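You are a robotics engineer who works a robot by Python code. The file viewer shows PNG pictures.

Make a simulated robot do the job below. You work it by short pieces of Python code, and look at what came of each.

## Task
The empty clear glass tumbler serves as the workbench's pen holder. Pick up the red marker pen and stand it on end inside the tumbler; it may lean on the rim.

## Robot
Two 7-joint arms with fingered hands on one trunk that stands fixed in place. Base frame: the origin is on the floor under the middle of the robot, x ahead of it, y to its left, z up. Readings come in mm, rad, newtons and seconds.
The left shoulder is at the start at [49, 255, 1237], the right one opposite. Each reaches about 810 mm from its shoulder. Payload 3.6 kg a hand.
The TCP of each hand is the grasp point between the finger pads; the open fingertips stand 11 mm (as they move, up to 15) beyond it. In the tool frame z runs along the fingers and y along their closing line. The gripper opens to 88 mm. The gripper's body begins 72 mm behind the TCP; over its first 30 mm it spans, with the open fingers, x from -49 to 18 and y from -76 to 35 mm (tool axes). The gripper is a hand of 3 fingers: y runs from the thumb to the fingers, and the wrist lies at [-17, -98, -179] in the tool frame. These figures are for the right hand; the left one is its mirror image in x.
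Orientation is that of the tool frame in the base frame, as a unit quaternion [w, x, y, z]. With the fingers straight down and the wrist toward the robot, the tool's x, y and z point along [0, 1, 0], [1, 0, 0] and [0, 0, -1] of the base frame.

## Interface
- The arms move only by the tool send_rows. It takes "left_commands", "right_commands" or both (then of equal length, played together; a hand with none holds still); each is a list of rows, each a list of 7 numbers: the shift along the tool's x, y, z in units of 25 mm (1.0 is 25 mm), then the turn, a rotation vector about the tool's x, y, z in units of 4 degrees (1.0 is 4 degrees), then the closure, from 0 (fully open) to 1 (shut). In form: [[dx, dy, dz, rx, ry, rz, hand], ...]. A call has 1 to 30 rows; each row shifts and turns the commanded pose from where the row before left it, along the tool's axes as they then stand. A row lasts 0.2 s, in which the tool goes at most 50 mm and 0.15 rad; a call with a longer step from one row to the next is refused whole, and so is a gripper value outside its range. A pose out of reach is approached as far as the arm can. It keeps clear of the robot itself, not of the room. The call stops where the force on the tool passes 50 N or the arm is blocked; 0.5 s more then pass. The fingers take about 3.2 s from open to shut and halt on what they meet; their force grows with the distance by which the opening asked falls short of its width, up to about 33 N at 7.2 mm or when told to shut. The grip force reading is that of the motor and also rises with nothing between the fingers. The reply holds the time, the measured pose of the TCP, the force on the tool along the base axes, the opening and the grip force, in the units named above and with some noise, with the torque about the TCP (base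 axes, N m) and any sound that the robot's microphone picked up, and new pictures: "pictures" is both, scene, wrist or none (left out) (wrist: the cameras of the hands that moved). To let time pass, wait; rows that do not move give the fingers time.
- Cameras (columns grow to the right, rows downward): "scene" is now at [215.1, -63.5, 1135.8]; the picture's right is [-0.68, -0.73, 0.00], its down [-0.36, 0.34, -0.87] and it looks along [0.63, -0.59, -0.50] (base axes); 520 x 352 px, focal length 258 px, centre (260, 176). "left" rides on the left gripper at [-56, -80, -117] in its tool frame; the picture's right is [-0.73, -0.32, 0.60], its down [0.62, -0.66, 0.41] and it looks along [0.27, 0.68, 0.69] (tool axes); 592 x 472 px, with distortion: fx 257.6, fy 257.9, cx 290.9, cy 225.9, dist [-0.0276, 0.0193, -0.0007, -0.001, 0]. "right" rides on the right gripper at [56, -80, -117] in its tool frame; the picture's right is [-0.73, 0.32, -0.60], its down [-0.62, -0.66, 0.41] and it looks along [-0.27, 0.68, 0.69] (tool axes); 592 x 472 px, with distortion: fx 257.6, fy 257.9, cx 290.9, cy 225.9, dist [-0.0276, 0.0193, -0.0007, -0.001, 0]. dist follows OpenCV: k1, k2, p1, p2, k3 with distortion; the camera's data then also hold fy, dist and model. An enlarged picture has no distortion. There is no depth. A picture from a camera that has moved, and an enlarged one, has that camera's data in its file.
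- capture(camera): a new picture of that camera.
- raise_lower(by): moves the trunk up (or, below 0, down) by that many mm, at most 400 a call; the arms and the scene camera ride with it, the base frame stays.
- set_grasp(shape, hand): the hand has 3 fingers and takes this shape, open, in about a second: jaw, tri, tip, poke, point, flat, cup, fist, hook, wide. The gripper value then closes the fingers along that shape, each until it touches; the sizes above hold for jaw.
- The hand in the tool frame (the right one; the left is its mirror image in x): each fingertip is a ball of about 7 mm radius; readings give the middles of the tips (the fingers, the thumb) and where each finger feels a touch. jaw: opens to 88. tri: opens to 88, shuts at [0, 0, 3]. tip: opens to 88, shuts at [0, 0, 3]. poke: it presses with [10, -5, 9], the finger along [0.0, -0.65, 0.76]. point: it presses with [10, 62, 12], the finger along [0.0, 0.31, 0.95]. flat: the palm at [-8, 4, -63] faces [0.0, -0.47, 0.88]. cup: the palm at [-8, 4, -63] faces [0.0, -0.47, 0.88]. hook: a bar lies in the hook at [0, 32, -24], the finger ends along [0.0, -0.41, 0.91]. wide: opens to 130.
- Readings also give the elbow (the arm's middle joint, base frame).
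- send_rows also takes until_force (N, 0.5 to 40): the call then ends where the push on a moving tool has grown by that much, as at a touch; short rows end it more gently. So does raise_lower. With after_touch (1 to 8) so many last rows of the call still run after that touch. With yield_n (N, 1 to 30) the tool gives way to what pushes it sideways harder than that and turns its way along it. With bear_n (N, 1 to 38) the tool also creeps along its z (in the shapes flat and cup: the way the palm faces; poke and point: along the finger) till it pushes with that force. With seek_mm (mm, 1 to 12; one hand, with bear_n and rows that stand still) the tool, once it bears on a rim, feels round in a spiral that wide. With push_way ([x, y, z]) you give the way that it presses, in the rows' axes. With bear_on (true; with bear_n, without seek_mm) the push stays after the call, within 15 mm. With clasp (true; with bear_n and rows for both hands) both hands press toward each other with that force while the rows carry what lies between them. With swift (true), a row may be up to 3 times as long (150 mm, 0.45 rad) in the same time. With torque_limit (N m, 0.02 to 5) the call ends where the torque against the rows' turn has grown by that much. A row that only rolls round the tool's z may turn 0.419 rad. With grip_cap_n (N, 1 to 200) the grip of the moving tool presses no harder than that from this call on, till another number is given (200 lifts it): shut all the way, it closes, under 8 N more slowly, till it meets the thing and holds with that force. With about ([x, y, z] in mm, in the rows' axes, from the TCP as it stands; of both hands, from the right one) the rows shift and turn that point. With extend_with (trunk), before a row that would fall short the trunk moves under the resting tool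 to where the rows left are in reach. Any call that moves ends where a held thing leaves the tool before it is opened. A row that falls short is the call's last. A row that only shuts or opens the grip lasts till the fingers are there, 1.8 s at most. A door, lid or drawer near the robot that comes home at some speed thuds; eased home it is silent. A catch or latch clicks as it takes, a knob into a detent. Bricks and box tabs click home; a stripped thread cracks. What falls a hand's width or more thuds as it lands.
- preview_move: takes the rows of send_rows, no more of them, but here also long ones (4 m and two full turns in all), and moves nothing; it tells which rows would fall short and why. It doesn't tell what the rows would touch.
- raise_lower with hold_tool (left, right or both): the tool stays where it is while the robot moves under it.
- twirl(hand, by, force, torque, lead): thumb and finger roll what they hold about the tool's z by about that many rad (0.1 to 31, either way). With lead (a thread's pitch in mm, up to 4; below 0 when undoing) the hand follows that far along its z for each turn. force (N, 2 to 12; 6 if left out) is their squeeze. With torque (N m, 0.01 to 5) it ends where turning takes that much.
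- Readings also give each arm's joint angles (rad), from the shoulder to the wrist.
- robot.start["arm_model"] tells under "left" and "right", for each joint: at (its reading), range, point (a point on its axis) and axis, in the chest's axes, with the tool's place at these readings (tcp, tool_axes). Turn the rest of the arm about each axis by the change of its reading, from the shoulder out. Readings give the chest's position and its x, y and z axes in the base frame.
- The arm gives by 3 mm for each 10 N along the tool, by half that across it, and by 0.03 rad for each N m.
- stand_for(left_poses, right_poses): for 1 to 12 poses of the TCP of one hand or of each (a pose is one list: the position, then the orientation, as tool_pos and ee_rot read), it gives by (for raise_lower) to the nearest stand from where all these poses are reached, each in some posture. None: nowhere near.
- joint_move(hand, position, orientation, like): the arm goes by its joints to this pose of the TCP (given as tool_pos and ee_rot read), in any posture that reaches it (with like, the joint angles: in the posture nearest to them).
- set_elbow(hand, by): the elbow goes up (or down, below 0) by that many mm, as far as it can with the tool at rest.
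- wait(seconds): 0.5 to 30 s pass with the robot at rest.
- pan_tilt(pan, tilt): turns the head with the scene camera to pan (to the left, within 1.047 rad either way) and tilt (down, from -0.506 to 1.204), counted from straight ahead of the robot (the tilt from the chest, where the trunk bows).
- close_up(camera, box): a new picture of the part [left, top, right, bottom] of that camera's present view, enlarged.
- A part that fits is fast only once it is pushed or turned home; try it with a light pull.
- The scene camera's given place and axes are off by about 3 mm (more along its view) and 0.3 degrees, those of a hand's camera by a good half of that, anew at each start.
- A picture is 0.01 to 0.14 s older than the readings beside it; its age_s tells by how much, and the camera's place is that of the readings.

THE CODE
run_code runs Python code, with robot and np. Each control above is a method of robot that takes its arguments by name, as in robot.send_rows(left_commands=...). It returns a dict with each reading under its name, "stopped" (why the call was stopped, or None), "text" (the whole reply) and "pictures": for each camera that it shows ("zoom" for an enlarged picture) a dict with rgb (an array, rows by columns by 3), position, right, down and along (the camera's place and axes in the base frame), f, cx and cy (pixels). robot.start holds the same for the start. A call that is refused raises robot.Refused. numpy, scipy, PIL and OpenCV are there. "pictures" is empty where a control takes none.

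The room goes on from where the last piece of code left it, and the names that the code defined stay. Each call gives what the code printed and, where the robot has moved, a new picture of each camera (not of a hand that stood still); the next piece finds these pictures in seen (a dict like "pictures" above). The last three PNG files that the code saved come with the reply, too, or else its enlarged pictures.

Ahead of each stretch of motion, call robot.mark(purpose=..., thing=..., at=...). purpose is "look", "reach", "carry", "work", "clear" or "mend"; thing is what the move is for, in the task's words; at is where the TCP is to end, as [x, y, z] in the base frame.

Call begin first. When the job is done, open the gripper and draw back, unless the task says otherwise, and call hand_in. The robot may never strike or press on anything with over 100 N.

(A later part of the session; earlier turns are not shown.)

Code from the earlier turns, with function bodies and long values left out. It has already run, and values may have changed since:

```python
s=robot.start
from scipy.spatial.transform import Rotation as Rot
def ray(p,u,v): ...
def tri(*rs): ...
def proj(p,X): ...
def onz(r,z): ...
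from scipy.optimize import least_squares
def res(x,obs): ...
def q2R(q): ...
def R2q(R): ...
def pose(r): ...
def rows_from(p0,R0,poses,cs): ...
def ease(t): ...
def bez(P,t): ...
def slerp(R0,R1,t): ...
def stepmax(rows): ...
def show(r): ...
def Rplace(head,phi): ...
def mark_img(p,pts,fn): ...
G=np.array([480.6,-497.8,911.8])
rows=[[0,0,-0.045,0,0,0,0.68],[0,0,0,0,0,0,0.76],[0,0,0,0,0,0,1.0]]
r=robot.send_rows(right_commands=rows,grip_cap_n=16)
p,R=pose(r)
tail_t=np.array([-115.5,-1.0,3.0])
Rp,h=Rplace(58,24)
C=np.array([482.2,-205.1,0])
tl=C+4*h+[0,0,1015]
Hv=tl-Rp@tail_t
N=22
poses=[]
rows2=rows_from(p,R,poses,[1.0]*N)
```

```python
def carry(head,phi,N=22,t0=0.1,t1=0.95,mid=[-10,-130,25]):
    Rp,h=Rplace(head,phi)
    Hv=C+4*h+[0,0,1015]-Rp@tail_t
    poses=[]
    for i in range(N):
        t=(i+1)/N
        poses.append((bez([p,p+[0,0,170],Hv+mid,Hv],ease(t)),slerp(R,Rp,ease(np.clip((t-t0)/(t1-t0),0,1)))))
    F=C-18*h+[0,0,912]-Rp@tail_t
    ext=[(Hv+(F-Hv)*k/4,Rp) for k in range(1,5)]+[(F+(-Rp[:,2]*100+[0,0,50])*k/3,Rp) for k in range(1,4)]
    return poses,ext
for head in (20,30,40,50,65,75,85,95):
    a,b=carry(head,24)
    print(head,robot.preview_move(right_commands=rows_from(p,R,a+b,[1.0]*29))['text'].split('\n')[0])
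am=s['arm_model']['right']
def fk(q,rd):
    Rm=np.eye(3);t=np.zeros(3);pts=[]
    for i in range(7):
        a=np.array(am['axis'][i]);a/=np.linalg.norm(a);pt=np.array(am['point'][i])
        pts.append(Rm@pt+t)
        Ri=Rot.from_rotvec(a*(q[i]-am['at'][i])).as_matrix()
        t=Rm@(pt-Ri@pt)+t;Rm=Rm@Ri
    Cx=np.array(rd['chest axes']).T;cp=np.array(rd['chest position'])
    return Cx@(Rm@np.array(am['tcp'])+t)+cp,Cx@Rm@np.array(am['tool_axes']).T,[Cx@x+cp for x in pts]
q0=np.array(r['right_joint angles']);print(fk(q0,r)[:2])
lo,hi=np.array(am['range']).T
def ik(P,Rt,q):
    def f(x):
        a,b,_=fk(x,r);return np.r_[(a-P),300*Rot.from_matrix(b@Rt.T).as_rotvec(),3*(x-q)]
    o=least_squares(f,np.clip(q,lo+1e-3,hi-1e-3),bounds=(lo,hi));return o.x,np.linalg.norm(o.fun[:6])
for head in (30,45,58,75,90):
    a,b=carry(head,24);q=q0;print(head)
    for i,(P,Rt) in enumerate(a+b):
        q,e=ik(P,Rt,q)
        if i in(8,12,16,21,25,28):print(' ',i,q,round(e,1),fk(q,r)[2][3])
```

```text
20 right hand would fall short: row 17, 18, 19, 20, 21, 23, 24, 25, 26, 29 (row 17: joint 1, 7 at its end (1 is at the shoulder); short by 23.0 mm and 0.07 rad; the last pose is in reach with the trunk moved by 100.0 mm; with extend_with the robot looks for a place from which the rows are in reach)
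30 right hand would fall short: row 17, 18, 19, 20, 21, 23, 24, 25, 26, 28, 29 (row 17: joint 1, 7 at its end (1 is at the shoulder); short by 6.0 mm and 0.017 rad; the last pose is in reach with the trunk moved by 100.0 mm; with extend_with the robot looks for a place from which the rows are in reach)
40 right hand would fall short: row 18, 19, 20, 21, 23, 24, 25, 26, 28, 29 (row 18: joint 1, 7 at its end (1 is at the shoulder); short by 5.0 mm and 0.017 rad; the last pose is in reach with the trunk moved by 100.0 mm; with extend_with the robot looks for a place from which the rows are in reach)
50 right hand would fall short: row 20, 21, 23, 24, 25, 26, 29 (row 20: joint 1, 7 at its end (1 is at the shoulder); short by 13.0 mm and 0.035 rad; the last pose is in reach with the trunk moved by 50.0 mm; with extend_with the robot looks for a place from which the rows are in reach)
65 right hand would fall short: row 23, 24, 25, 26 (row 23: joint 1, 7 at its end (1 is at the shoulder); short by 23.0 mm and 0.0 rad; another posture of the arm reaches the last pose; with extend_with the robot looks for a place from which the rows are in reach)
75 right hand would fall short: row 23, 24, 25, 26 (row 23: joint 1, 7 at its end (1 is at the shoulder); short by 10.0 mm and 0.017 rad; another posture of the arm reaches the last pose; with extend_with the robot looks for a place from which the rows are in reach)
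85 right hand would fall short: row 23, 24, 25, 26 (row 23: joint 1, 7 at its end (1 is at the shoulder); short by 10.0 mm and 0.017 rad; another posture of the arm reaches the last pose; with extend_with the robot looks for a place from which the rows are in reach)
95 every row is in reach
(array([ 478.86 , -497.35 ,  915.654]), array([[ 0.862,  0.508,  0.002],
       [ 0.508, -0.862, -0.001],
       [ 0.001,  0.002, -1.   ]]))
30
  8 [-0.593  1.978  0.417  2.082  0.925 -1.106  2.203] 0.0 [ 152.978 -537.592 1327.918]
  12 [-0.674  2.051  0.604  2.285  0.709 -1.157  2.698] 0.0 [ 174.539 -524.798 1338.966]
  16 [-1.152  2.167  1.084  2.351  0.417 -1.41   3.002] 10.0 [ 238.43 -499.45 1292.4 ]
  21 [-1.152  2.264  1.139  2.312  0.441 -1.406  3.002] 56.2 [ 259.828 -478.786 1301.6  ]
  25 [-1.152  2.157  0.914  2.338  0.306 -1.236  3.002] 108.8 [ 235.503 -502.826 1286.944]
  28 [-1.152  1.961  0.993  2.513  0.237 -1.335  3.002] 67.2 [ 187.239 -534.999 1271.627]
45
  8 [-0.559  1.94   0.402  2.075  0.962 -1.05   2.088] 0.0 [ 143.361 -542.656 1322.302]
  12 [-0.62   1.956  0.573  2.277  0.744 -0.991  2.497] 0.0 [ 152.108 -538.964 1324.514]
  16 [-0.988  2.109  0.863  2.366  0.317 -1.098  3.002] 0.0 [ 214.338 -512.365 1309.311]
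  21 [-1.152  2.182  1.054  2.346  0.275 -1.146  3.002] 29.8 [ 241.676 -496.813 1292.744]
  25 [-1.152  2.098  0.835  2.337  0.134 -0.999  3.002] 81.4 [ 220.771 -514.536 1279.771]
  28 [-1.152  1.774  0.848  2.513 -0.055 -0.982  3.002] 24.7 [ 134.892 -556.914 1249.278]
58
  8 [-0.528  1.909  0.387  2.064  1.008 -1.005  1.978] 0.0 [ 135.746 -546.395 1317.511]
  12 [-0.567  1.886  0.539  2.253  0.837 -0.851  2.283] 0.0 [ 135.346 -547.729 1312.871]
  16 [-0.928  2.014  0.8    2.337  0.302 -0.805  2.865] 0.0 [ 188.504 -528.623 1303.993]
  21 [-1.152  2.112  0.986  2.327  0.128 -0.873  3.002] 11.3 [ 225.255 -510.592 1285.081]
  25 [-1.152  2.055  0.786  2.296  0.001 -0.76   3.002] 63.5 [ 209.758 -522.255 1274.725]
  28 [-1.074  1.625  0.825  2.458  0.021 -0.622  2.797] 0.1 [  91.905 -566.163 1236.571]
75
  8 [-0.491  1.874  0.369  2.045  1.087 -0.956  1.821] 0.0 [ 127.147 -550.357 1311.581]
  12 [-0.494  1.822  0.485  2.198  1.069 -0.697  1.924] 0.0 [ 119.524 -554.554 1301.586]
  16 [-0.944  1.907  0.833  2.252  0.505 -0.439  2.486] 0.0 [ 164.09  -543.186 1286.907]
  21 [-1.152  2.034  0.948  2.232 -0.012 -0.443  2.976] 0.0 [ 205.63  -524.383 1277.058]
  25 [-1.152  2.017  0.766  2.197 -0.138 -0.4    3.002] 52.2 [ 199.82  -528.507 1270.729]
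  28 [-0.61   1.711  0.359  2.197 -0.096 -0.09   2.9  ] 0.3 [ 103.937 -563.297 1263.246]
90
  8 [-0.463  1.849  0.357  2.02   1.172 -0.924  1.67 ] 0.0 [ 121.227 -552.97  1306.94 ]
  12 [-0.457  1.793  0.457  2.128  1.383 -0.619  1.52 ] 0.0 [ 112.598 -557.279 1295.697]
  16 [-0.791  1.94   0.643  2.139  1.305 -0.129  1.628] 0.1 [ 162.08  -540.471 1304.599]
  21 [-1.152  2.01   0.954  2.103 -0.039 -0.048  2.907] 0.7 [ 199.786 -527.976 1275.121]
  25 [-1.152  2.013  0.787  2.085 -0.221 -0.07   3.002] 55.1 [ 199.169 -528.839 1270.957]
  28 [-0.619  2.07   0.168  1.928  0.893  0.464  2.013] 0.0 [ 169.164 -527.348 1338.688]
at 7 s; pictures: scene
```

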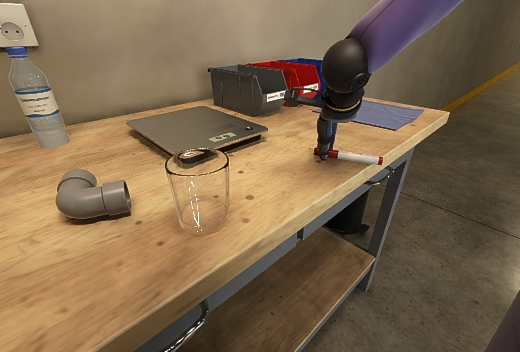

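```python
for head in (95,100,105,110,115,120):
    a,b=carry(head,24);q=q0
    rw=rows_from(p,R,a+b,[1.0]*29)
    print(head,stepmax(rw[:22]),robot.preview_move(right_commands=rw)['text'].split('\n')[0])
    for i,(P,Rt) in enumerate(a+b):
        q,e=ik(P,Rt,q)
        if i in(8,12,14,16,18,21,25,28):print(' ',i,q,round(e,1),fk(q,r)[2][3],fk(q,r)[2][5])
```

```text
95 (np.float64(31.597819426743573), np.float64(0.12548804602032615)) every row is in reach
  8 [-0.456  1.842  0.355  2.01   1.204 -0.916  1.618] 0.0 [ 119.671 -553.652 1305.579] [ 373.748 -435.665 1232.597]
  12 [-0.46   1.787  0.462  2.101  1.501 -0.613  1.373] 0.0 [ 111.827 -557.741 1294.08 ] [ 359.781 -414.845 1250.451]
  14 [-0.611  1.856  0.545  2.113  1.679 -0.356  1.227] 0.0 [ 132.935 -550.912 1302.269] [ 366.561 -394.104 1234.189]
  16 [-0.906  1.901  0.785  2.096  1.952 -0.195  0.925] 0.1 [ 160.469 -544.277 1288.883] [ 378.896 -371.221 1210.479]
  18 [-1.152  1.949  0.993  2.065  2.403 -0.125  0.43 ] 0.3 [ 184.005 -536.712 1270.469] [ 390.736 -350.982 1189.394]
  21 [-1.152  2.011  0.967  2.062  2.862 -0.074 -0.016] 4.4 [ 200.128 -527.725 1275.57 ] [ 394.905 -334.246 1183.733]
  25 [-1.152  2.018  0.798  2.054  2.862 -0.025 -0.106] 58.6 [ 200.542 -527.991 1271.695] [ 383.171 -347.553 1137.923]
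  28 [-1.152  1.803  0.976  1.867  2.862 -0.437 -0.131] 12.2 [ 144.021 -553.86  1255.683] [ 401.023 -445.152 1178.634]
100 (np.float64(31.566778815069412), np.float64(0.1300202035069813)) right hand would fall short: row 21, 23, 24, 25, 26 (row 21: joint 1, 5 at its end (1 is at the shoulder); short by 8.0 mm and 0.017 rad; another posture of the arm reaches the last pose; with extend_with the robot looks for a place from which the rows are in reach)
  8 [-0.45   1.836  0.354  2.     1.236 -0.91   1.565] 0.0 [ 118.35  -554.239 1304.337] [ 374.513 -439.449 1233.585]
  12 [-0.472  1.782  0.476  2.072  1.621 -0.617  1.226] 0.0 [ 111.834 -558.    1292.634] [ 364.01  -421.984 1251.27 ]
  14 [-0.666  1.841  0.609  2.075  1.901 -0.397  0.967] 0.0 [ 133.538 -552.003 1296.077] [ 373.334 -401.894 1234.675]
  16 [-1.008  1.883  0.906  2.05   2.246 -0.287  0.586] 0.1 [ 161.299 -545.599 1278.242] [ 388.151 -378.928 1210.681]
  18 [-1.152  1.963  0.99   2.012  2.776 -0.229  0.034] 0.2 [ 187.648 -534.788 1271.695] [ 401.857 -358.313 1189.371]
  21 [-1.152  2.014  0.985  2.022  2.862 -0.191 -0.037] 10.2 [ 200.95  -527.163 1276.331] [ 404.132 -340.179 1189.379]
  25 [-1.152  2.019  0.813  2.017  2.862 -0.135 -0.139] 63.1 [ 200.8   -527.797 1272.107] [ 391.832 -353.804 1141.573]
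  28 [-1.152  1.847  0.991  1.799  2.862 -0.543 -0.14 ] 21.4 [ 156.309 -549.338 1260.482] [ 417.526 -448.537 1186.938]
105 (np.float64(31.507566402482055), np.float64(0.13471596644742675)) right hand would fall short: row 20, 23, 24, 25, 26 (row 20: joint 1, 5 at its end (1 is at the shoulder); short by 9.0 mm and 0.035 rad; another posture of the arm reaches the last pose; with extend_with the robot looks for a place from which the rows are in reach)
  8 [-0.446  1.83   0.353  1.988  1.27  -0.904  1.511] 0.0 [ 117.275 -554.727 1303.232] [ 375.456 -443.235 1234.569]
  12 [-0.491  1.781  0.497  2.042  1.736 -0.63   1.084] 0.0 [ 112.626 -558.024 1291.553] [ 368.701 -428.912 1252.061]
  14 [-0.719  1.835  0.668  2.035  2.082 -0.449  0.754] 0.0 [ 135.467 -552.197 1292.038] [ 380.679 -409.24  1235.126]
  16 [-1.055  1.889  0.958  2.001  2.444 -0.373  0.357] 0.1 [ 164.622 -544.707 1275.037] [ 397.996 -385.894 1210.844]
  18 [-1.152  1.977  0.995  1.964  2.862 -0.34  -0.073] 2.8 [ 191.474 -532.669 1273.192] [ 412.335 -364.086 1191.917]
  21 [-1.152  2.021  1.002  1.983  2.862 -0.303 -0.057] 16.3 [ 202.776 -525.977 1277.418] [ 413.271 -345.129 1195.006]
  25 [-1.152  2.025  0.825  1.981  2.862 -0.24  -0.172] 67.9 [ 202.396 -526.792 1272.965] [ 400.668 -358.928 1145.233]
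  28 [-1.152  1.892  1.004  1.734  2.862 -0.642 -0.152] 31.0 [ 168.798 -544.057 1265.295] [ 433.468 -449.984 1195.271]
110 (np.float64(31.420475235577527), np.float64(0.13955788342184935)) right hand would fall short: row 19, 20, 23, 24, 25, 26 (row 19: joint 1, 5 at its end (1 is at the shoulder); short by 3.0 mm and 0.017 rad; another posture of the arm reaches the last pose; with extend_with the robot looks for a place from which the rows are in reach)
  8 [-0.444  1.826  0.355  1.976  1.304 -0.9    1.457] 0.0 [ 116.463 -555.114 1302.284] [ 376.585 -447.015 1235.55 ]
  12 [-0.516  1.782  0.521  2.009  1.846 -0.65   0.949] 0.0 [ 114.203 -557.784 1290.997] [ 373.852 -435.598 1252.823]
  14 [-0.763  1.839  0.714  1.992  2.228 -0.507  0.578] 0.0 [ 138.629 -551.601 1290.074] [ 388.565 -416.092 1235.538]
  16 [-1.077  1.904  0.978  1.95   2.585 -0.463  0.192] 0.0 [ 169.558 -542.697 1274.896] [ 408.373 -392.075 1210.977]
  18 [-1.152  1.99   1.009  1.924  2.862 -0.447 -0.092] 8.7 [ 194.737 -530.765 1274.743] [ 421.515 -368.28  1197.438]
  21 [-1.152  2.031  1.017  1.944  2.862 -0.411 -0.079] 22.5 [ 205.47  -524.225 1278.779] [ 422.318 -349.115 1200.553]
  25 [-1.152  2.035  0.836  1.944  2.862 -0.341 -0.204] 72.8 [ 205.126 -525.068 1274.195] [ 409.651 -362.97  1148.899]
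  28 [-1.152  1.938  1.014  1.672  2.862 -0.737 -0.168] 40.9 [ 181.328 -538.029 1270.067] [ 448.839 -449.645 1203.514]
115 (np.float64(31.305938809810907), np.float64(0.1445302741155121)) right hand would fall short: row 19, 20, 23, 24, 25, 26 (row 19: joint 1, 5 at its end (1 is at the shoulder); short by 8.0 mm and 0.035 rad; another posture of the arm reaches the last pose; with extend_with the robot looks for a place from which the rows are in reach)
  8 [-0.443  1.822  0.357  1.963  1.34  -0.898  1.403] 0.0 [ 115.924 -555.399 1301.511] [ 377.906 -450.778 1236.528]
  12 [-0.545  1.787  0.548  1.975  1.948 -0.678  0.823] 0.0 [ 116.552 -557.261 1291.02 ] [ 379.454 -442.01  1253.555]
  14 [-0.801  1.849  0.75   1.948  2.348 -0.571  0.433] 0.0 [ 142.883 -550.366 1289.556] [ 396.958 -422.409 1235.912]
  16 [-1.089  1.926  0.984  1.898  2.686 -0.555  0.068] 0.0 [ 175.732 -539.861 1276.124] [ 419.225 -397.43  1211.085]
  18 [-1.152  2.005  1.022  1.884  2.862 -0.549 -0.113] 14.8 [ 198.691 -528.393 1276.501] [ 430.589 -371.545 1202.834]
  21 [-1.152  2.045  1.03   1.905  2.862 -0.515 -0.102] 28.9 [ 208.924 -521.937 1280.37 ] [ 431.29  -352.165 1205.96 ]
  25 [-1.152  2.049  0.846  1.906  2.862 -0.439 -0.236] 77.9 [ 208.824 -522.679 1275.737] [ 418.751 -365.963 1152.546]
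  28 [-1.152  1.986  1.023  1.612  2.862 -0.826 -0.187] 51.0 [ 193.781 -531.268 1274.759] [ 463.632 -447.65  1211.577]
120 (np.float64(31.16453177704091), np.float64(0.14961908322491038)) right hand would fall short: row 19, 20, 23, 24, 25, 26 (row 19: joint 1, 5 at its end (1 is at the shoulder); short by 15.0 mm and 0.07 rad; another posture of the arm reaches the last pose; with extend_with the robot looks for a place from which the rows are in reach)
  8 [-0.444  1.82   0.361  1.949  1.376 -0.896  1.348] 0.0 [ 115.671 -555.576 1300.928] [ 379.425 -454.515 1237.503]
  12 [-0.576  1.795  0.576  1.939  2.041 -0.711  0.706] 0.0 [ 119.653 -556.45  1291.584] [ 385.501 -448.118 1254.256]
  14 [-0.834  1.864  0.778  1.902  2.444 -0.64   0.311] 0.0 [ 148.11  -548.572 1289.976] [ 405.825 -428.151 1236.248]
  16 [-1.098  1.952  0.986  1.843  2.759 -0.648 -0.028] 0.0 [ 182.912 -536.302 1277.894] [ 430.49  -401.925 1211.167]
  18 [-1.152  2.022  1.034  1.845  2.862 -0.648 -0.136] 20.9 [ 203.255 -525.557 1278.434] [ 439.594 -373.917 1208.045]
  21 [-1.152  2.061  1.042  1.866  2.862 -0.615 -0.127] 35.4 [ 213.054 -519.12  1282.16 ] [ 440.22  -354.311 1211.171]
  25 [-1.152  2.067  0.853  1.869  2.862 -0.533 -0.27 ] 83.2 [ 213.36  -519.647 1277.543] [ 427.953 -367.934 1156.142]
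  28 [-1.152  2.034  1.03   1.555  2.862 -0.912 -0.21 ] 61.0 [ 206.067 -523.792 1279.339] [ 477.84  -444.111 1219.388]
at 7 s; pictures: scene
```

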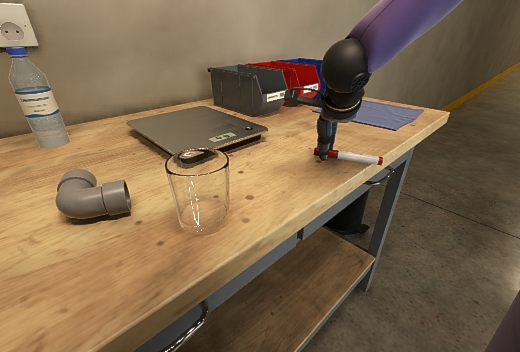

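```python
def ik2(P,Rt,q,qref=None,w=0.5):
    qref=q if qref is None else qref
    def f(x):
        a,b,_=fk(x,r);return np.r_[(a-P),300*Rot.from_matrix(b@Rt.T).as_rotvec(),w*(x-qref)]
    o=least_squares(f,np.clip(q,lo+1e-3,hi-1e-3),bounds=(lo,hi),max_nfev=60);return o.x,np.linalg.norm(o.fun[:6])
rng=np.random.default_rng(0)
for head in (58,80,95):
    a,b=carry(head,24)
    for nm,(P,Rt) in (('hover',a[-1]),('final',b[3])):
        sol=[]
        for k in range(14):
            q,e=ik2(P,Rt,rng.uniform([-1,0.3,-1,1.5,-1,-1.5,-1],[1.5,2,1.5,2.4,2.8,1.5,3]))
            if e<0.5: sol.append((fk(q,r)[2][3],q))
        print(head,nm)
        for el,q in sorted(sol,key=lambda x:x[0][2]): print('  ',q,el.round())
```

```text
58 hover
   [ 0.354  0.058 -0.025  2.324  0.324 -1.37   1.199] [ 163. -273.  947.]
   [ 0.36   0.177 -0.089  2.324  0.341 -1.329  1.322] [ 163. -308.  952.]
   [ 0.366 -0.206  0.115  2.324  0.269 -1.453  0.926] [ 164. -195.  954.]
   [ 0.401 -0.401  0.231  2.324  0.215 -1.504  0.719] [ 169. -140.  974.]
   [ 0.456  0.582 -0.346  2.325 -2.784  1.174 -1.381] [ 173. -419. 1002.]
   [ 0.467  0.606 -0.365  2.324  0.356 -1.165  1.788] [ 174. -425. 1007.]
   [ 0.475  0.623 -0.38   2.324  0.355 -1.158  1.808] [ 175. -429. 1010.]
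   [ 0.562  0.762 -0.517  2.325 -2.803  1.102 -1.162] [ 182. -461. 1043.]
   [ 0.565  0.767 -0.522  2.324  0.338 -1.1    1.985] [ 182. -462. 1044.]
   [ 0.624  0.832 -0.605  2.324  0.325 -1.073  2.073] [ 185. -475. 1062.]
   [ 0.801  0.959 -0.832  2.324  0.288 -1.019  2.271] [ 194. -499. 1105.]
   [ 0.849  0.982 -0.89   2.324 -2.862  1.008 -0.828] [ 196. -503. 1115.]
58 final
   [ 0.072 -0.022  0.085  2.219  0.438 -1.053  0.92 ] [  77. -252.  927.]
   [ 0.067  0.191 -0.039  2.219  0.401 -0.96   1.166] [  76. -314.  932.]
   [ 0.105 -0.24   0.219  2.219  0.447 -1.155  0.681] [  87. -188.  935.]
   [ 0.074  0.296 -0.103  2.219  0.371 -0.917  1.296] [  78. -344.  940.]
   [ 0.082  0.353 -0.138  2.219  0.351 -0.896  1.369] [  80. -360.  945.]
   [ 0.084  0.369 -0.148  2.219 -2.796  0.89  -1.752] [  80. -364.  947.]
   [ 0.107  0.481 -0.225  2.219 -2.843  0.851 -1.601] [  86. -395.  960.]
   [ 0.115  0.51  -0.246  2.219  0.285 -0.842  1.582] [  88. -402.  965.]
   [ 0.151  0.614 -0.329  2.219  0.23  -0.812  1.734] [  96. -428.  981.]
   [ 0.159  0.632 -0.345  2.219  0.219 -0.808  1.762] [  98. -432.  985.]
   [ 0.358  0.895 -0.659  2.219  0.034 -0.766  2.211] [ 129. -488. 1045.]
   [ 0.482  0.976 -0.823  2.219 -0.039 -0.767  2.379] [ 143. -502. 1070.]
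   [ 1.261  1.099 -1.744  2.219  2.862  0.838 -0.162] [ 202. -521. 1172.]
   [ 1.261  1.099 -1.744  2.219  2.862  0.838 -0.162] [ 202. -521. 1172.]
80 hover
   [ 0.426  0.56  -0.155  2.193  0.95  -1.08   1.221] [ 168. -418.  999.]
   [ 0.467  0.712 -0.273  2.193  0.962 -0.944  1.334] [ 167. -454. 1027.]
   [ 0.592  0.923 -0.502  2.193  0.942 -0.744  1.523] [ 170. -496. 1078.]
   [ 0.63   0.961 -0.559  2.193  0.931 -0.706  1.565] [ 171. -503. 1090.]
   [ 0.646  0.975 -0.581  2.193  0.926 -0.692  1.581] [ 171. -505. 1094.]
   [ 0.811  1.078 -0.803  2.193  0.867 -0.58   1.732] [ 175. -521. 1130.]
   [ 0.824  1.084 -0.82   2.193  0.862 -0.573  1.742] [ 176. -522. 1132.]
   [ 0.865  1.101 -0.872  2.193  0.845 -0.553  1.776] [ 177. -524. 1139.]
   [-1.152  2.019  0.95   2.193 -0.02  -0.309  2.948] [ 202. -527. 1276.]
   [-1.152  2.019  0.95   2.193 -0.02  -0.309  2.949] [ 202. -527. 1276.]
   [-1.132  2.025  0.925  2.193 -0.052 -0.31   2.987] [ 203. -526. 1279.]
   [ 2.141  1.062 -2.383  2.193  2.862  0.324  0.125] [ 208. -518. 1301.]
   [-0.881  2.156  0.599  2.193  2.638  0.365  0.41 ] [ 215. -507. 1327.]
80 final
   [ 0.173  0.195  0.119  2.056  0.972 -1.154  0.669] [ 108. -320.  938.]
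   [ 0.163  0.337  0.025  2.056  1.009 -1.027  0.763] [ 104. -360.  948.]
   [ 0.192  0.638 -0.198  2.056  1.044 -0.749  0.978] [ 107. -437.  990.]
   [ 0.238  0.771 -0.322  2.056  1.03  -0.622  1.096] [ 114. -467. 1016.]
   [ 0.249  0.793 -0.346  2.056  1.025 -0.6    1.12 ] [ 115. -471. 1021.]
   [ 0.263  0.818 -0.374  2.056  1.017 -0.576  1.146] [ 117. -476. 1027.]
   [ 0.273  0.835 -0.394  2.056  1.011 -0.559  1.166] [ 118. -480. 1031.]
   [ 0.4    0.979 -0.607  2.056  0.914 -0.414  1.38 ] [ 132. -506. 1069.]
   [ 0.428  1.    -0.647  2.056  0.889 -0.393  1.423] [ 134. -509. 1075.]
   [ 0.498  1.044 -0.747  2.056  0.816 -0.346  1.536] [ 140. -516. 1089.]
   [ 0.616  1.096 -0.902  2.056  0.676 -0.29   1.729] [ 148. -523. 1109.]
   [ 0.793  1.144 -1.125  2.056  0.419 -0.239  2.049] [ 159. -529. 1132.]
   [ 0.948  1.167 -1.312  2.056  0.162 -0.218  2.351] [ 167. -532. 1149.]
   [ 0.962  1.169 -1.328  2.056  0.139 -0.217  2.378] [ 168. -532. 1151.]
95 hover
   [ 0.496  0.649 -0.188  2.052  1.351 -1.056  0.919] [ 178. -440. 1021.]
   [ 0.507  0.692 -0.225  2.052  1.371 -1.01   0.93 ] [ 177. -450. 1029.]
   [ 0.643  0.937 -0.506  2.052  1.487 -0.732  0.982] [ 176. -499. 1087.]
   [ 0.648  0.942 -0.514  2.052  1.49  -0.726  0.983] [ 176. -500. 1089.]
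   [ 0.657  0.951 -0.528  2.052  1.495 -0.715  0.984] [ 176. -501. 1091.]
   [ 0.74   1.02  -0.655  2.052  1.535 -0.626  0.992] [ 177. -512. 1113.]
   [ 0.925  1.111 -0.904  2.052  1.608 -0.49   0.992] [ 180. -525. 1148.]
   [ 1.951  1.133 -2.144  2.051 -0.17   0.08   3.002] [ 201. -528. 1270.]
   [ 1.998  1.119 -2.203  2.051  0.171  0.08   2.674] [ 202. -526. 1277.]
   [-1.061  2.052  0.832  2.052  0.709  0.102  2.161] [ 205. -522. 1290.]
   [-0.968  2.098  0.707  2.052  1.079  0.157  1.825] [ 210. -516. 1307.]
   [-0.69   2.478  0.2    2.052  1.592  0.598  1.542] [ 242. -443. 1399.]
95 final
   [ 0.295  0.165  0.198  1.893  1.183 -1.401  0.427] [ 144. -313.  946.]
   [ 0.304  0.682 -0.231  1.893  1.493 -0.859  0.567] [ 132. -447. 1005.]
   [ 0.339  0.773 -0.331  1.893  1.555 -0.757  0.574] [ 136. -467. 1024.]
   [ 0.339  0.774 -0.332  1.893  1.555 -0.756  0.574] [ 136. -467. 1025.]
   [ 0.383  0.849 -0.427  1.893  1.613 -0.67   0.572] [ 139. -482. 1042.]
   [ 0.395  0.865 -0.451  1.893  1.627 -0.65   0.571] [ 140. -485. 1046.]
   [ 0.42   0.897 -0.499  1.893  1.655 -0.612  0.566] [ 143. -491. 1054.]
   [ 0.53   0.993 -0.68   1.893  1.763 -0.49   0.534] [ 151. -507. 1082.]
   [ 0.561  1.013 -0.727  1.893  1.792 -0.462  0.521] [ 153. -510. 1089.]
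   [ 0.704  1.079 -0.929  1.893  1.929 -0.362  0.446] [ 162. -520. 1114.]
   [ 1.197  1.154 -1.556  1.892 -0.439  0.174  2.955] [ 187. -529. 1173.]
   [ 1.36   1.148 -1.758  1.893  0.026  0.159  2.53 ] [ 195. -529. 1191.]
   [ 1.429  1.142 -1.844  1.893  0.238  0.163  2.336] [ 199. -528. 1198.]
   [ 1.954 -0.256  2.566  1.893  2.196  1.72   1.715] [ 348. -192. 1309.]
at 7 s; pictures: none, as the robot has not moved
```

```python
for head in (65,75):
  a,b=carry(head,24)
  qe,e=ik2(*a[-1],np.array([0.5,0.75,-0.4,2.25,0.7,-1.0,1.6]))
  for lift in (90,):
    Lp=p+[0,10,lift]
    ql,e2=ik(Lp,R,q0)
    print(head,lift,ql,qe,e,e2)
    for t in np.linspace(0,1,11):
        P_,R_,pts=fk(ql+(qe-ql)*t,r);tq=P_+R_@tail_t
        print(round(t,1),P_.round(),'tail',tq.round(),round(np.hypot(*(tq-C)[:2])),'elb',pts[3].round(),'wr',pts[5].round())
```

```text
65 90 [-0.753  2.136  0.367  1.866  1.088 -1.111  1.976] [ 0.473  0.682 -0.355  2.294  0.53  -1.052  1.71 ] 0.00047858563335638477 0.023035787417676132
0.0 [ 481. -488. 1002.] tail [ 381. -545.  999.] 355 elb [ 197. -514. 1338.] wr [ 417. -412. 1181.]
0.1 [ 464. -511. 1006.] tail [ 362. -565.  995.] 379 elb [ 157. -537. 1324.] wr [ 393. -442. 1185.]
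0.2 [ 449. -519. 1002.] tail [ 347. -570.  982.] 389 elb [ 123. -554. 1299.] wr [ 370. -461. 1181.]
0.3 [ 441. -513.  993.] tail [ 340. -561.  963.] 384 elb [  94. -565. 1266.] wr [ 351. -468. 1172.]
0.4 [ 440. -491.  984.] tail [ 343. -539.  943.] 362 elb [  75. -568. 1227.] wr [ 337. -465. 1159.]
0.5 [ 447. -457.  979.] tail [ 356. -504.  926.] 325 elb [  67. -564. 1184.] wr [ 331. -450. 1147.]
0.6 [ 461. -411.  982.] tail [ 378. -458.  917.] 274 elb [  69. -553. 1141.] wr [ 330. -427. 1138.]
0.7 [ 478. -355.  997.] tail [ 406. -402.  919.] 211 elb [  82. -535. 1100.] wr [ 333. -396. 1136.]
0.8 [ 494. -293. 1025.] tail [ 436. -339.  936.] 142 elb [ 105. -510. 1065.] wr [ 339. -359. 1142.]
0.9 [ 504. -228. 1067.] tail [ 464. -272.  968.] 69 elb [ 135. -480. 1038.] wr [ 343. -317. 1156.]
1.0 [ 503. -162. 1122.] tail [ 484. -201. 1015.] 4 elb [ 170. -445. 1021.] wr [ 343. -275. 1179.]
75 90 [-0.753  2.136  0.367  1.866  1.088 -1.111  1.976] [ 0.498  0.781 -0.364  2.232  0.804 -0.901  1.542] 0.00039959912871781494 0.023035787417676132
0.0 [ 481. -488. 1002.] tail [ 381. -545.  999.] 355 elb [ 197. -514. 1338.] wr [ 417. -412. 1181.]
0.1 [ 465. -508. 1007.] tail [ 364. -562.  996.] 376 elb [ 159. -536. 1326.] wr [ 395. -442. 1187.]
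0.2 [ 452. -513. 1004.] tail [ 351. -566.  984.] 384 elb [ 125. -553. 1304.] wr [ 373. -462. 1186.]
0.3 [ 444. -505.  998.] tail [ 345. -556.  967.] 377 elb [  98. -563. 1275.] wr [ 355. -471. 1179.]
0.4 [ 444. -484.  991.] tail [ 349. -534.  949.] 355 elb [  79. -568. 1239.] wr [ 343. -470. 1168.]
0.5 [ 450. -449.  987.] tail [ 362. -500.  933.] 319 elb [  70. -566. 1199.] wr [ 337. -460. 1157.]
0.6 [ 463. -404.  992.] tail [ 383. -455.  925.] 269 elb [  72. -558. 1158.] wr [ 336. -440. 1148.]
0.7 [ 477. -350. 1006.] tail [ 410. -401.  927.] 208 elb [  84. -544. 1120.] wr [ 340. -413. 1145.]
0.8 [ 491. -289. 1033.] tail [ 439. -339.  942.] 140 elb [ 105. -524. 1086.] wr [ 347. -379. 1148.]
0.9 [ 498. -224. 1072.] tail [ 465. -271.  972.] 69 elb [ 133. -498. 1059.] wr [ 354. -340. 1160.]
1.0 [ 496. -159. 1122.] tail [ 483. -201. 1015.] 4 elb [ 168. -468. 1042.] wr [ 357. -298. 1179.]
at 7 s; pictures: none, as the robot has not moved
```

```python
head=70
a,b=carry(head,24)
Rp,h=Rplace(head,24)
Hv=C+2*h+[0,0,1028]-Rp@tail_t
qe,e=ik2(Hv,Rp,np.array([0.5,0.8,-0.4,2.25,0.7,-1.0,1.6]))
for k in (9,10,11):
    ql=q0
    for P_,R_ in a[:k+1]: ql,e2=ik(P_,R_,ql)
    ql,e2=ik(a[k][0]+[0,0,15],a[k][1],ql)
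    print(k,ql,qe,e,e2)
    for t in np.linspace(0,1,11):
        P_,R_,pts=fk(ql+(qe-ql)*t,r);tq=P_+R_@tail_t
        print(round(t,1),P_.round(),'tail',tq.round(),round(np.hypot(*(tq-C)[:2])),'elb',pts[3].round(),'wr',pts[5].round())
```

```text
9 [-0.425  1.846  0.407  2.096  1.12  -0.967  1.831] [ 0.522  0.756 -0.36   2.276  0.687 -0.995  1.661] 0.00012118571214306713 0.0063137848640850425
0.0 [ 485. -405. 1090.] tail [ 408. -474. 1039.] 279 elb [ 118. -553. 1310.] wr [ 364. -410. 1254.]
0.1 [ 479. -416. 1085.] tail [ 401. -481. 1029.] 288 elb [  98. -562. 1284.] wr [ 351. -426. 1245.]
0.2 [ 474. -419. 1078.] tail [ 398. -480. 1016.] 287 elb [  83. -567. 1254.] wr [ 340. -435. 1232.]
0.3 [ 472. -412. 1071.] tail [ 399. -469. 1002.] 277 elb [  75. -568. 1222.] wr [ 333. -437. 1219.]
0.4 [ 474. -396. 1065.] tail [ 405. -451.  990.] 257 elb [  72. -564. 1189.] wr [ 329. -432. 1205.]
0.5 [ 479. -372. 1062.] tail [ 415. -424.  981.] 229 elb [  76. -557. 1156.] wr [ 329. -421. 1193.]
0.6 [ 485. -341. 1064.] tail [ 428. -390.  977.] 193 elb [  86. -545. 1125.] wr [ 332. -404. 1183.]
0.7 [ 492. -303. 1072.] tail [ 443. -350.  979.] 150 elb [ 102. -530. 1096.] wr [ 336. -381. 1178.]
0.8 [ 498. -259. 1086.] tail [ 459. -305.  987.] 102 elb [ 122. -511. 1072.] wr [ 342. -354. 1177.]
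0.9 [ 501. -212. 1107.] tail [ 473. -255. 1004.] 51 elb [ 147. -488. 1053.] wr [ 346. -322. 1182.]
1.0 [ 499. -162. 1135.] tail [ 483. -203. 1028.] 2 elb [ 175. -463. 1040.] wr [ 349. -289. 1192.]
10 [-0.417  1.828  0.437  2.138  1.123 -0.915  1.857] [ 0.522  0.756 -0.36   2.276  0.687 -0.995  1.661] 0.00012118571214306713 0.006903468543376993
0.0 [ 487. -378. 1105.] tail [ 416. -447. 1045.] 250 elb [ 115. -554. 1307.] wr [ 356. -401. 1261.]
0.1 [ 481. -392. 1101.] tail [ 410. -457. 1036.] 262 elb [  96. -563. 1281.] wr [ 344. -417. 1251.]
0.2 [ 477. -398. 1094.] tail [ 407. -458. 1024.] 264 elb [  82. -567. 1251.] wr [ 335. -427. 1239.]
0.3 [ 475. -395. 1087.] tail [ 408. -451. 1011.] 257 elb [  74. -568. 1219.] wr [ 329. -430. 1225.]
0.4 [ 476. -382. 1080.] tail [ 412. -435. 1000.] 240 elb [  72. -564. 1186.] wr [ 326. -427. 1211.]
0.5 [ 480. -361. 1076.] tail [ 421. -411.  990.] 215 elb [  76. -556. 1154.] wr [ 326. -417. 1198.]
0.6 [ 486. -332. 1076.] tail [ 433. -380.  985.] 182 elb [  86. -544. 1123.] wr [ 329. -401. 1188.]
0.7 [ 493. -297. 1081.] tail [ 446. -343.  986.] 142 elb [ 102. -529. 1095.] wr [ 334. -379. 1182.]
0.8 [ 498. -256. 1093.] tail [ 460. -300.  993.] 98 elb [ 123. -510. 1071.] wr [ 340. -352. 1180.]
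0.9 [ 501. -210. 1111.] tail [ 473. -253. 1007.] 49 elb [ 147. -488. 1053.] wr [ 345. -322. 1184.]
1.0 [ 499. -162. 1135.] tail [ 483. -203. 1028.] 2 elb [ 175. -463. 1040.] wr [ 349. -289. 1192.]
11 [-0.432  1.826  0.47   2.178  1.104 -0.844  1.912] [ 0.522  0.756 -0.36   2.276  0.687 -0.995  1.661] 0.00012118571214306713 0.008041328407190244
0.0 [ 488. -349. 1118.] tail [ 425. -417. 1049.] 219 elb [ 116. -554. 1306.] wr [ 350. -390. 1263.]
0.1 [ 483. -368. 1114.] tail [ 419. -431. 1041.] 234 elb [  96. -563. 1280.] wr [ 339. -407. 1254.]
0.2 [ 479. -378. 1108.] tail [ 416. -436. 1031.] 241 elb [  82. -567. 1251.] wr [ 330. -419. 1242.]
0.3 [ 478. -378. 1100.] tail [ 416. -433. 1019.] 237 elb [  74. -568. 1219.] wr [ 325. -424. 1229.]
0.4 [ 478. -370. 1093.] tail [ 419. -421. 1008.] 225 elb [  71. -564. 1186.] wr [ 322. -422. 1214.]
0.5 [ 481. -352. 1088.] tail [ 426. -400.  998.] 203 elb [  75. -556. 1154.] wr [ 323. -413. 1201.]
0.6 [ 486. -326. 1086.] tail [ 437. -372.  992.] 173 elb [  86. -545. 1123.] wr [ 326. -398. 1191.]
0.7 [ 492. -293. 1089.] tail [ 449. -337.  992.] 136 elb [ 102. -529. 1095.] wr [ 332. -378. 1184.]
0.8 [ 498. -254. 1098.] tail [ 462. -297.  997.] 94 elb [ 122. -510. 1071.] wr [ 338. -352. 1182.]
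0.9 [ 500. -210. 1114.] tail [ 474. -252. 1009.] 47 elb [ 147. -488. 1053.] wr [ 345. -322. 1184.]
1.0 [ 499. -162. 1135.] tail [ 483. -203. 1028.] 2 elb [ 175. -463. 1040.] wr [ 349. -289. 1192.]
at 7 s; pictures: none, as the robot has not moved
```

```python
M=np.array([487.,-400,1100]);RM=slerp(R,Rp,0.42)
N=11
poses=[(bez([p,p+[0,0,110],M],ease((i+1)/N)),slerp(R,RM,ease(np.clip(((i+1)/N-0.15)/0.85,0,1)))) for i in range(N)]
rows=rows_from(p,R,poses,[1.0]*N)
pv=robot.preview_move(right_commands=rows)['text'];print(stepmax(rows),pv)
Hv=C+2*h+[0,0,1034]-Rp@tail_t
if pv.startswith('every row'):
    robot.mark(purpose="carry",thing="red marker pen",at=[float(v) for v in Hv])
    r=robot.send_rows(right_commands=rows)
    show(r)
    ql=np.array(r['right_joint angles'])
    qe,e=ik2(Hv,Rp,np.array([0.5,0.8,-0.4,2.25,0.7,-1.0,1.6]));print(qe,e)
    for t in np.linspace(0,1,11):
        P_,R_,pts=fk(ql+(qe-ql)*t,r);tq=P_+R_@tail_t
        print(round(t,1),P_.round(),'tail',tq.round(),round(np.hypot(*(tq-C)[:2])),'elb',pts[3].round(),'wr',pts[5].round())
```

```text
(np.float64(28.84029326002172), np.float64(0.08868577840877812)) every row is in reach
right fingertips at the last pose, as now bent (base frame): [[505.0, -402.0, 1100.0], [492.0, -415.0, 1091.0], [479.0, -390.0, 1101.0]]
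stopped None
t 9.9
right_tool_pos [486.6, -399.5, 1099.3]
right_ee_rot [-0.14, 0.896, 0.372, 0.198]
right_wrist_force [-0.2, 0.2, -0.1]
right_moment [-0.03, -0.01, 0.0]
right_opening 16.7
right_gripper_force 16.8
right_fingertips [[9.8, 15.4, 3.1], [-10.4, 15.9, 2.5], [0.7, -12.6, 1.5]]
right_joint angles [-0.363, 1.81, 0.393, 2.108, 1.15, -0.956, 1.794]
right_elbow [108.6, -554.9, 1303.5]
right_touch [[10.0, 10.1, 1.8], [-10.0, 9.7, 1.2], [-0.3, -7.6, 0.9]]
[ 0.54   0.756 -0.36   2.278  0.697 -1.01   1.665] 0.00013596865182397084
0.0 [ 484. -399. 1104.] tail [ 410. -468. 1048.] 273 elb [ 109. -556. 1304.] wr [ 357. -414. 1264.]
0.1 [ 478. -409. 1098.] tail [ 405. -474. 1037.] 280 elb [  92. -564. 1277.] wr [ 346. -427. 1253.]
0.2 [ 475. -410. 1091.] tail [ 403. -471. 1024.] 277 elb [  80. -568. 1247.] wr [ 337. -435. 1240.]
0.3 [ 474. -403. 1083.] tail [ 405. -460. 1011.] 266 elb [  74. -567. 1215.] wr [ 331. -435. 1226.]
0.4 [ 476. -387. 1077.] tail [ 411. -441.  999.] 246 elb [  73. -563. 1183.] wr [ 329. -430. 1212.]
0.5 [ 481. -364. 1074.] tail [ 420. -415.  990.] 219 elb [  79. -555. 1152.] wr [ 329. -418. 1200.]
0.6 [ 487. -333. 1076.] tail [ 433. -382.  987.] 184 elb [  90. -543. 1122.] wr [ 332. -401. 1191.]
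0.7 [ 494. -297. 1083.] tail [ 447. -343.  988.] 143 elb [ 106. -528. 1095.] wr [ 337. -378. 1186.]
0.8 [ 499. -255. 1096.] tail [ 461. -300.  997.] 97 elb [ 127. -509. 1072.] wr [ 342. -352. 1185.]
0.9 [ 501. -210. 1116.] tail [ 474. -253. 1012.] 49 elb [ 151. -487. 1055.] wr [ 347. -321. 1189.]
1.0 [ 499. -162. 1141.] tail [ 483. -203. 1034.] 2 elb [ 178. -463. 1042.] wr [ 349. -289. 1198.]
at 10 s; pictures: scene, right
```

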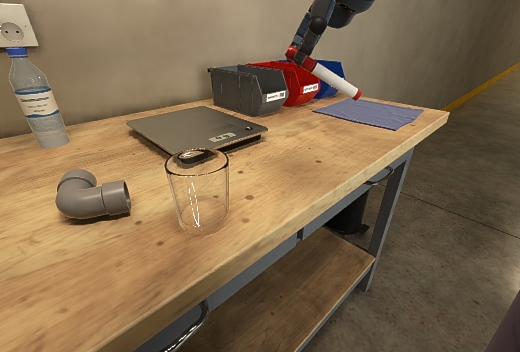

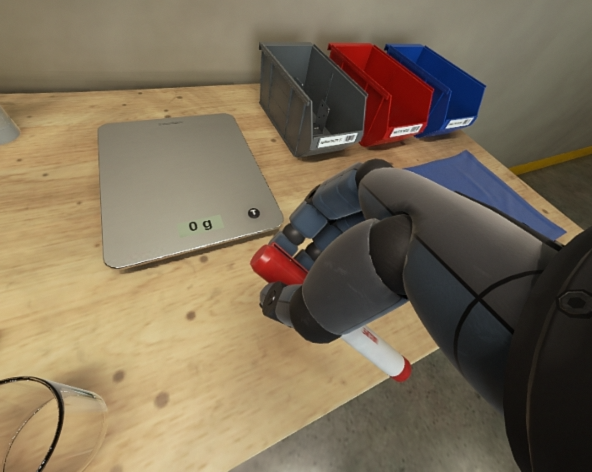

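```python
r=robot.joint_move(hand='right',position=[float(v) for v in Hv],orientation=[float(v) for v in R2q(Rp)],like=[float(v) for v in qe])
show(r);print(Hv,R2q(Rp),r['chest position'])
```

```text
stopped None
t 13.7
right_tool_pos [497.9, -161.5, 1141.9]
right_ee_rot [-0.315, 0.686, 0.48, 0.447]
right_wrist_force [0.0, 0.3, -0.8]
right_moment [-0.04, 0.01, -0.01]
right_opening 16.7
right_gripper_force 16.1
right_fingertips [[9.8, 15.4, 3.1], [-10.4, 15.9, 2.5], [0.7, -12.6, 1.5]]
right_joint angles [1.047, 1.129, -1.031, 2.293, 0.536, -0.723, 2.206]
right_elbow [185.5, -527.4, 1163.0]
right_touch [[10.4, 9.6, 1.4], [-10.2, 9.7, 0.7], [0.0, -7.7, 0.7]]
[ 498.954 -161.993 1140.735] [np.float64(-0.3123921168015918), np.float64(0.6869987102175038), np.float64(0.4810416756346442), np.float64(0.44614217893214325)] [31.7, -2.7, 1239.2]
at 14 s; pictures: scene, right
```

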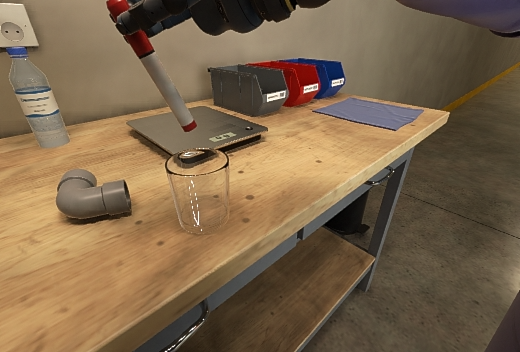

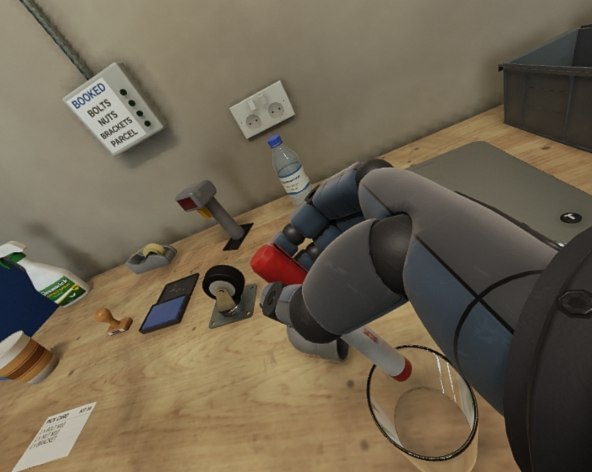

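```python
p,R=pose(r)
A=robot.close_up(camera='right',box=[330,325,510,470])['pictures']['zoom']
B=robot.close_up(camera='scene',box=[100,105,300,240])['pictures']['zoom']
D=robot.close_up(camera='left',box=[420,170,580,300])['pictures']['zoom']
ang=np.linspace(0,2*np.pi,16,endpoint=False)
circ=lambda c,rad,z:[[c[0]+rad*np.cos(t),c[1]+rad*np.sin(t),z] for t in ang]
pts=circ(C,40,992)+[p+R@tail_t]
print(p+R@tail_t)
for P_,fn in((A,'a.png'),(B,'b.png'),(D,'c.png')): mark_img(P_,np.array(pts),fn);print(proj(P_,p+R@tail_t))
```

```text
[ 481.768 -202.112 1034.939]
[[235.734 156.542]]
[[235.311  60.871]]
[[281.677 152.496]]
at 14 s; pictures: a.png, b.png, c.png
```

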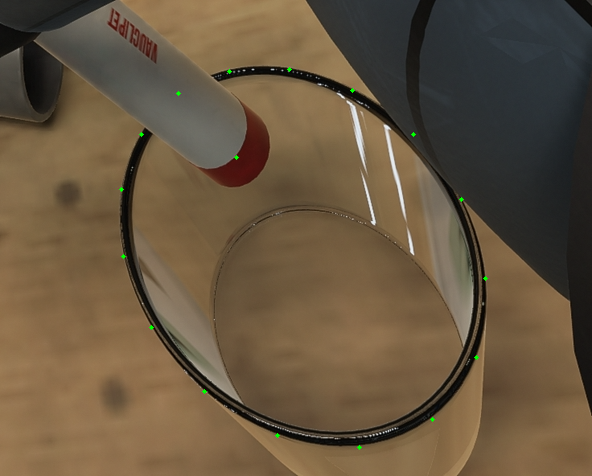

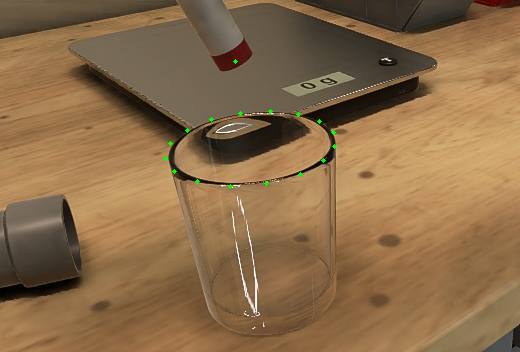

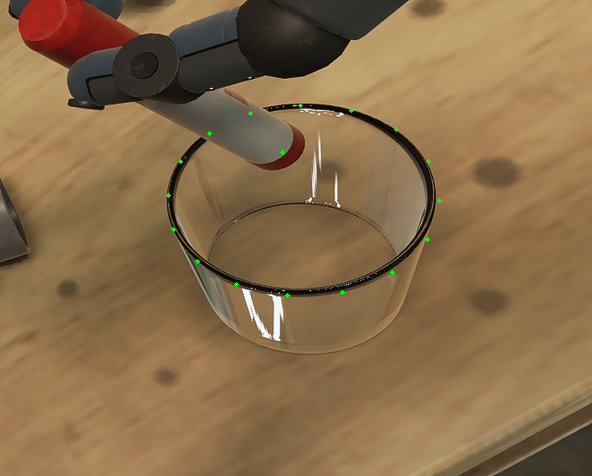

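```python
Rf,h=Rplace(70,27)
t0=p+R@tail_t
t1=C-18*h+[0,0,923]
N=10
poses=[]
for i in range(N):
    e=ease((i+1)/N);Ri=slerp(R,Rf,e)
    poses.append((t0+(t1-t0)*e-Ri@tail_t,Ri))
rows=rows_from(p,R,poses,[1.0]*N)
F=poses[-1][0]-[0,0,9]
ext=[(F,Rf)]+[(F+(-Rf[:,2]*100+[0,0,50])*k/3,Rf) for k in range(1,4)]
pv=robot.preview_move(right_commands=rows_from(p,R,poses+ext,[1.0]*(N+4)))['text'];print(stepmax(rows),pv,F)
if pv.startswith('every row'):
    robot.mark(purpose="carry",thing="red marker pen",at=[float(v) for v in F])
    r=robot.send_rows(right_commands=rows)
    show(r);p,R=pose(r);print(p+R@tail_t,t1)
    B=robot.close_up(camera='scene',box=[90,100,300,245])['pictures']['zoom']
    D=robot.close_up(camera='left',box=[420,170,580,300])['pictures']['zoom']
```

```text
(np.float64(17.10632379215946), np.float64(0.00853751655296699)) every row is in reach
right fingertips at the last pose, as now bent (base frame): [[481.0, -258.0, 1121.0], [478.0, -267.0, 1103.0], [453.0, -255.0, 1113.0]] [ 494.003 -175.595 1018.273]
stopped None
t 16.2
right_tool_pos [495.7, -177.5, 1025.5]
right_ee_rot [-0.299, 0.698, 0.49, 0.428]
right_wrist_force [-0.9, 0.1, -0.1]
right_moment [0.01, 0.01, 0.01]
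right_opening 16.8
right_gripper_force 16.0
right_fingertips [[9.8, 15.4, 3.1], [-10.4, 15.9, 2.5], [0.7, -12.6, 1.5]]
right_joint angles [0.761, 1.117, -1.059, 2.18, 0.192, -0.548, 2.279]
right_elbow [160.6, -525.6, 1122.0]
right_touch [[10.0, 9.6, 0.5], [-9.6, 10.2, 1.0], [0.2, -8.2, 0.9]]
[ 477.963 -224.099  921.269] [ 476.044 -222.014  923.   ]
at 16 s; pictures: scene, right, 053_zoom.png, 054_zoom.png
```

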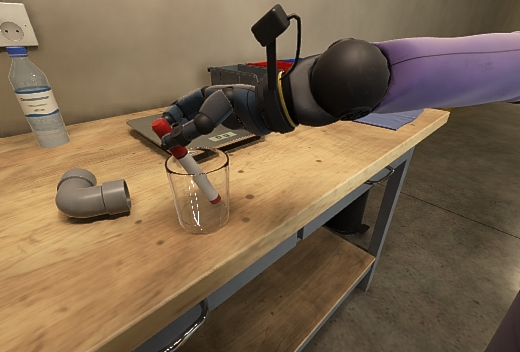

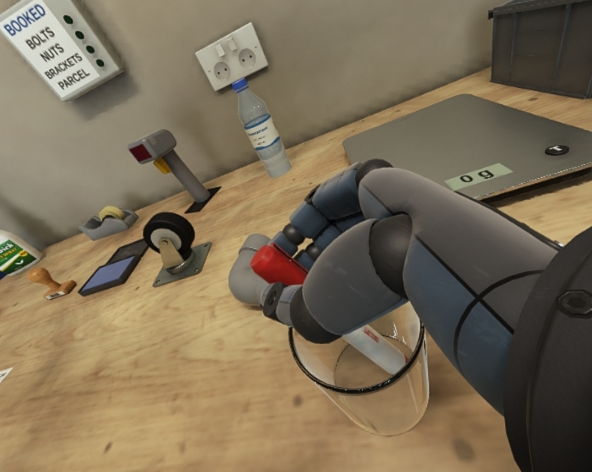

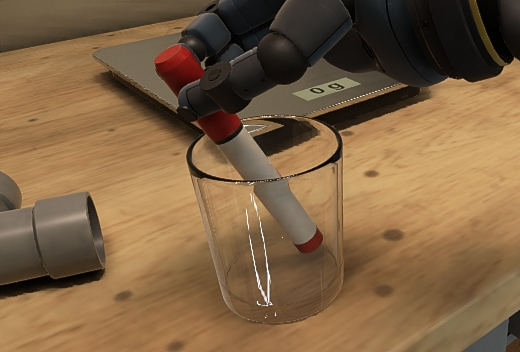

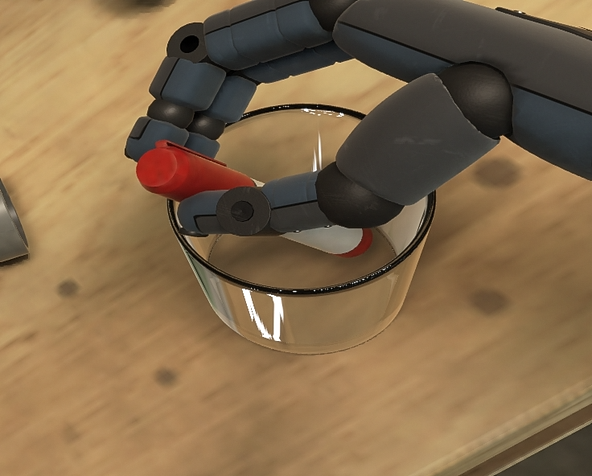

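```python
N=8
poses=[(p+(np.array([0,0,-11.])+1.5*h)*(i+1)/N,R) for i in range(N)]
r=robot.send_rows(right_commands=rows_from(p,R,poses,[1.0]*N),until_force=2.0)
show(r);p,R=pose(r);print(p+R@tail_t)
B=robot.close_up(camera='scene',box=[90,100,300,245])['pictures']['zoom']
D=robot.close_up(camera='left',box=[420,170,580,300])['pictures']['zoom']
```

```text
stopped stopped in row 8 (right hand): the force on the tool changed by as much as was asked; the commanded pose now lies on the row's line, as far along as the tool got
t 18.5
right_tool_pos [496.4, -175.8, 1016.7]
right_ee_rot [-0.299, 0.698, 0.49, 0.428]
right_wrist_force [-0.1, 0.5, 0.4]
right_moment [0.0, -0.02, 0.0]
right_opening 16.8
right_gripper_force 16.1
right_fingertips [[9.8, 15.4, 3.1], [-10.4, 15.9, 2.5], [1.5, -13.7, 1.5]]
right_joint angles [0.738, 1.098, -1.056, 2.162, 0.168, -0.541, 2.281]
right_elbow [160.8, -523.8, 1118.9]
right_touch [[9.9, 9.8, 1.7], [-9.8, 9.3, 1.3], [-0.6, -8.0, 1.1]]
[ 478.663 -222.399  912.469]
at 19 s; pictures: scene, right, 057_zoom.png, 058_zoom.png
```

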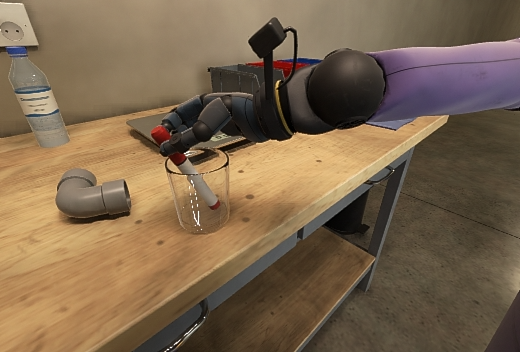

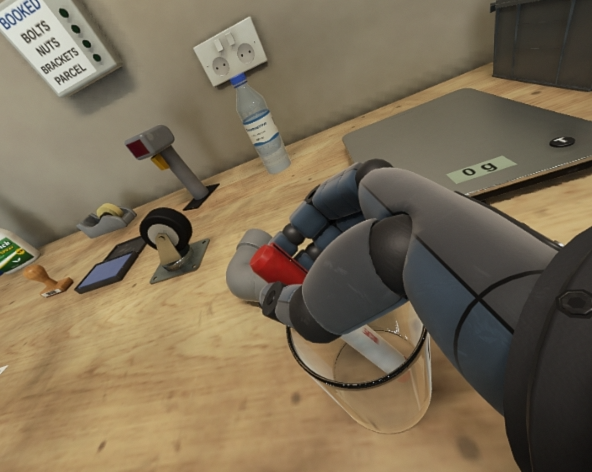

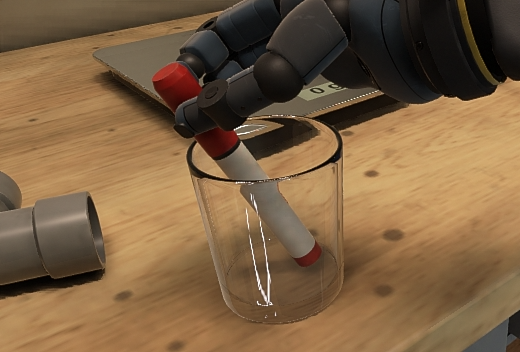

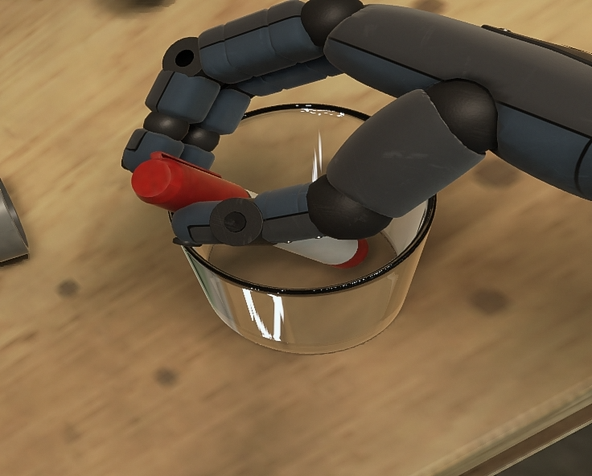

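```python
E=p-R[:,2]*100+[0,0,50]
N=9
poses=[(p,R)]+[(p+(E-p)*ease((i+1)/N),R) for i in range(N)]
cs=[0.52]+[max(0,0.52-0.065*(i+1)) for i in range(N)]
rows=rows_from(p,R,poses,cs);rows[0][:6]=[0]*6
pv=robot.preview_move(right_commands=rows)['text'];print(pv)
if pv.startswith('every row'):
    robot.mark(purpose="clear",thing="red marker pen",at=[float(v) for v in E])
    r=robot.send_rows(right_commands=rows)
    show(r)
    B=robot.close_up(camera='scene',box=[90,100,300,245])['pictures']['zoom']
    D=robot.close_up(camera='left',box=[420,170,580,300])['pictures']['zoom']
```

```text
every row is in reach
right fingertips at the last pose, as now bent (base frame): [[481.0, -257.0, 1121.0], [478.0, -266.0, 1103.0], [452.0, -253.0, 1114.0]]
stopped None
t 22.5
right_tool_pos [465.1, -259.4, 1113.0]
right_ee_rot [-0.299, 0.698, 0.49, 0.428]
right_wrist_force [0.0, 1.3, -0.3]
right_moment [0.04, -0.01, -0.03]
right_opening 85.7
right_gripper_force 0.0
right_fingertips [[10.7, 50.7, 3.9], [-9.7, 50.8, 4.0], [-0.2, -52.5, 0.9]]
right_joint angles [0.906, 1.508, -1.025, 2.302, 0.637, -0.367, 2.108]
right_elbow [90.8, -563.2, 1218.0]
at 22 s; pictures: scene, right, 062_zoom.png, 063_zoom.png
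```

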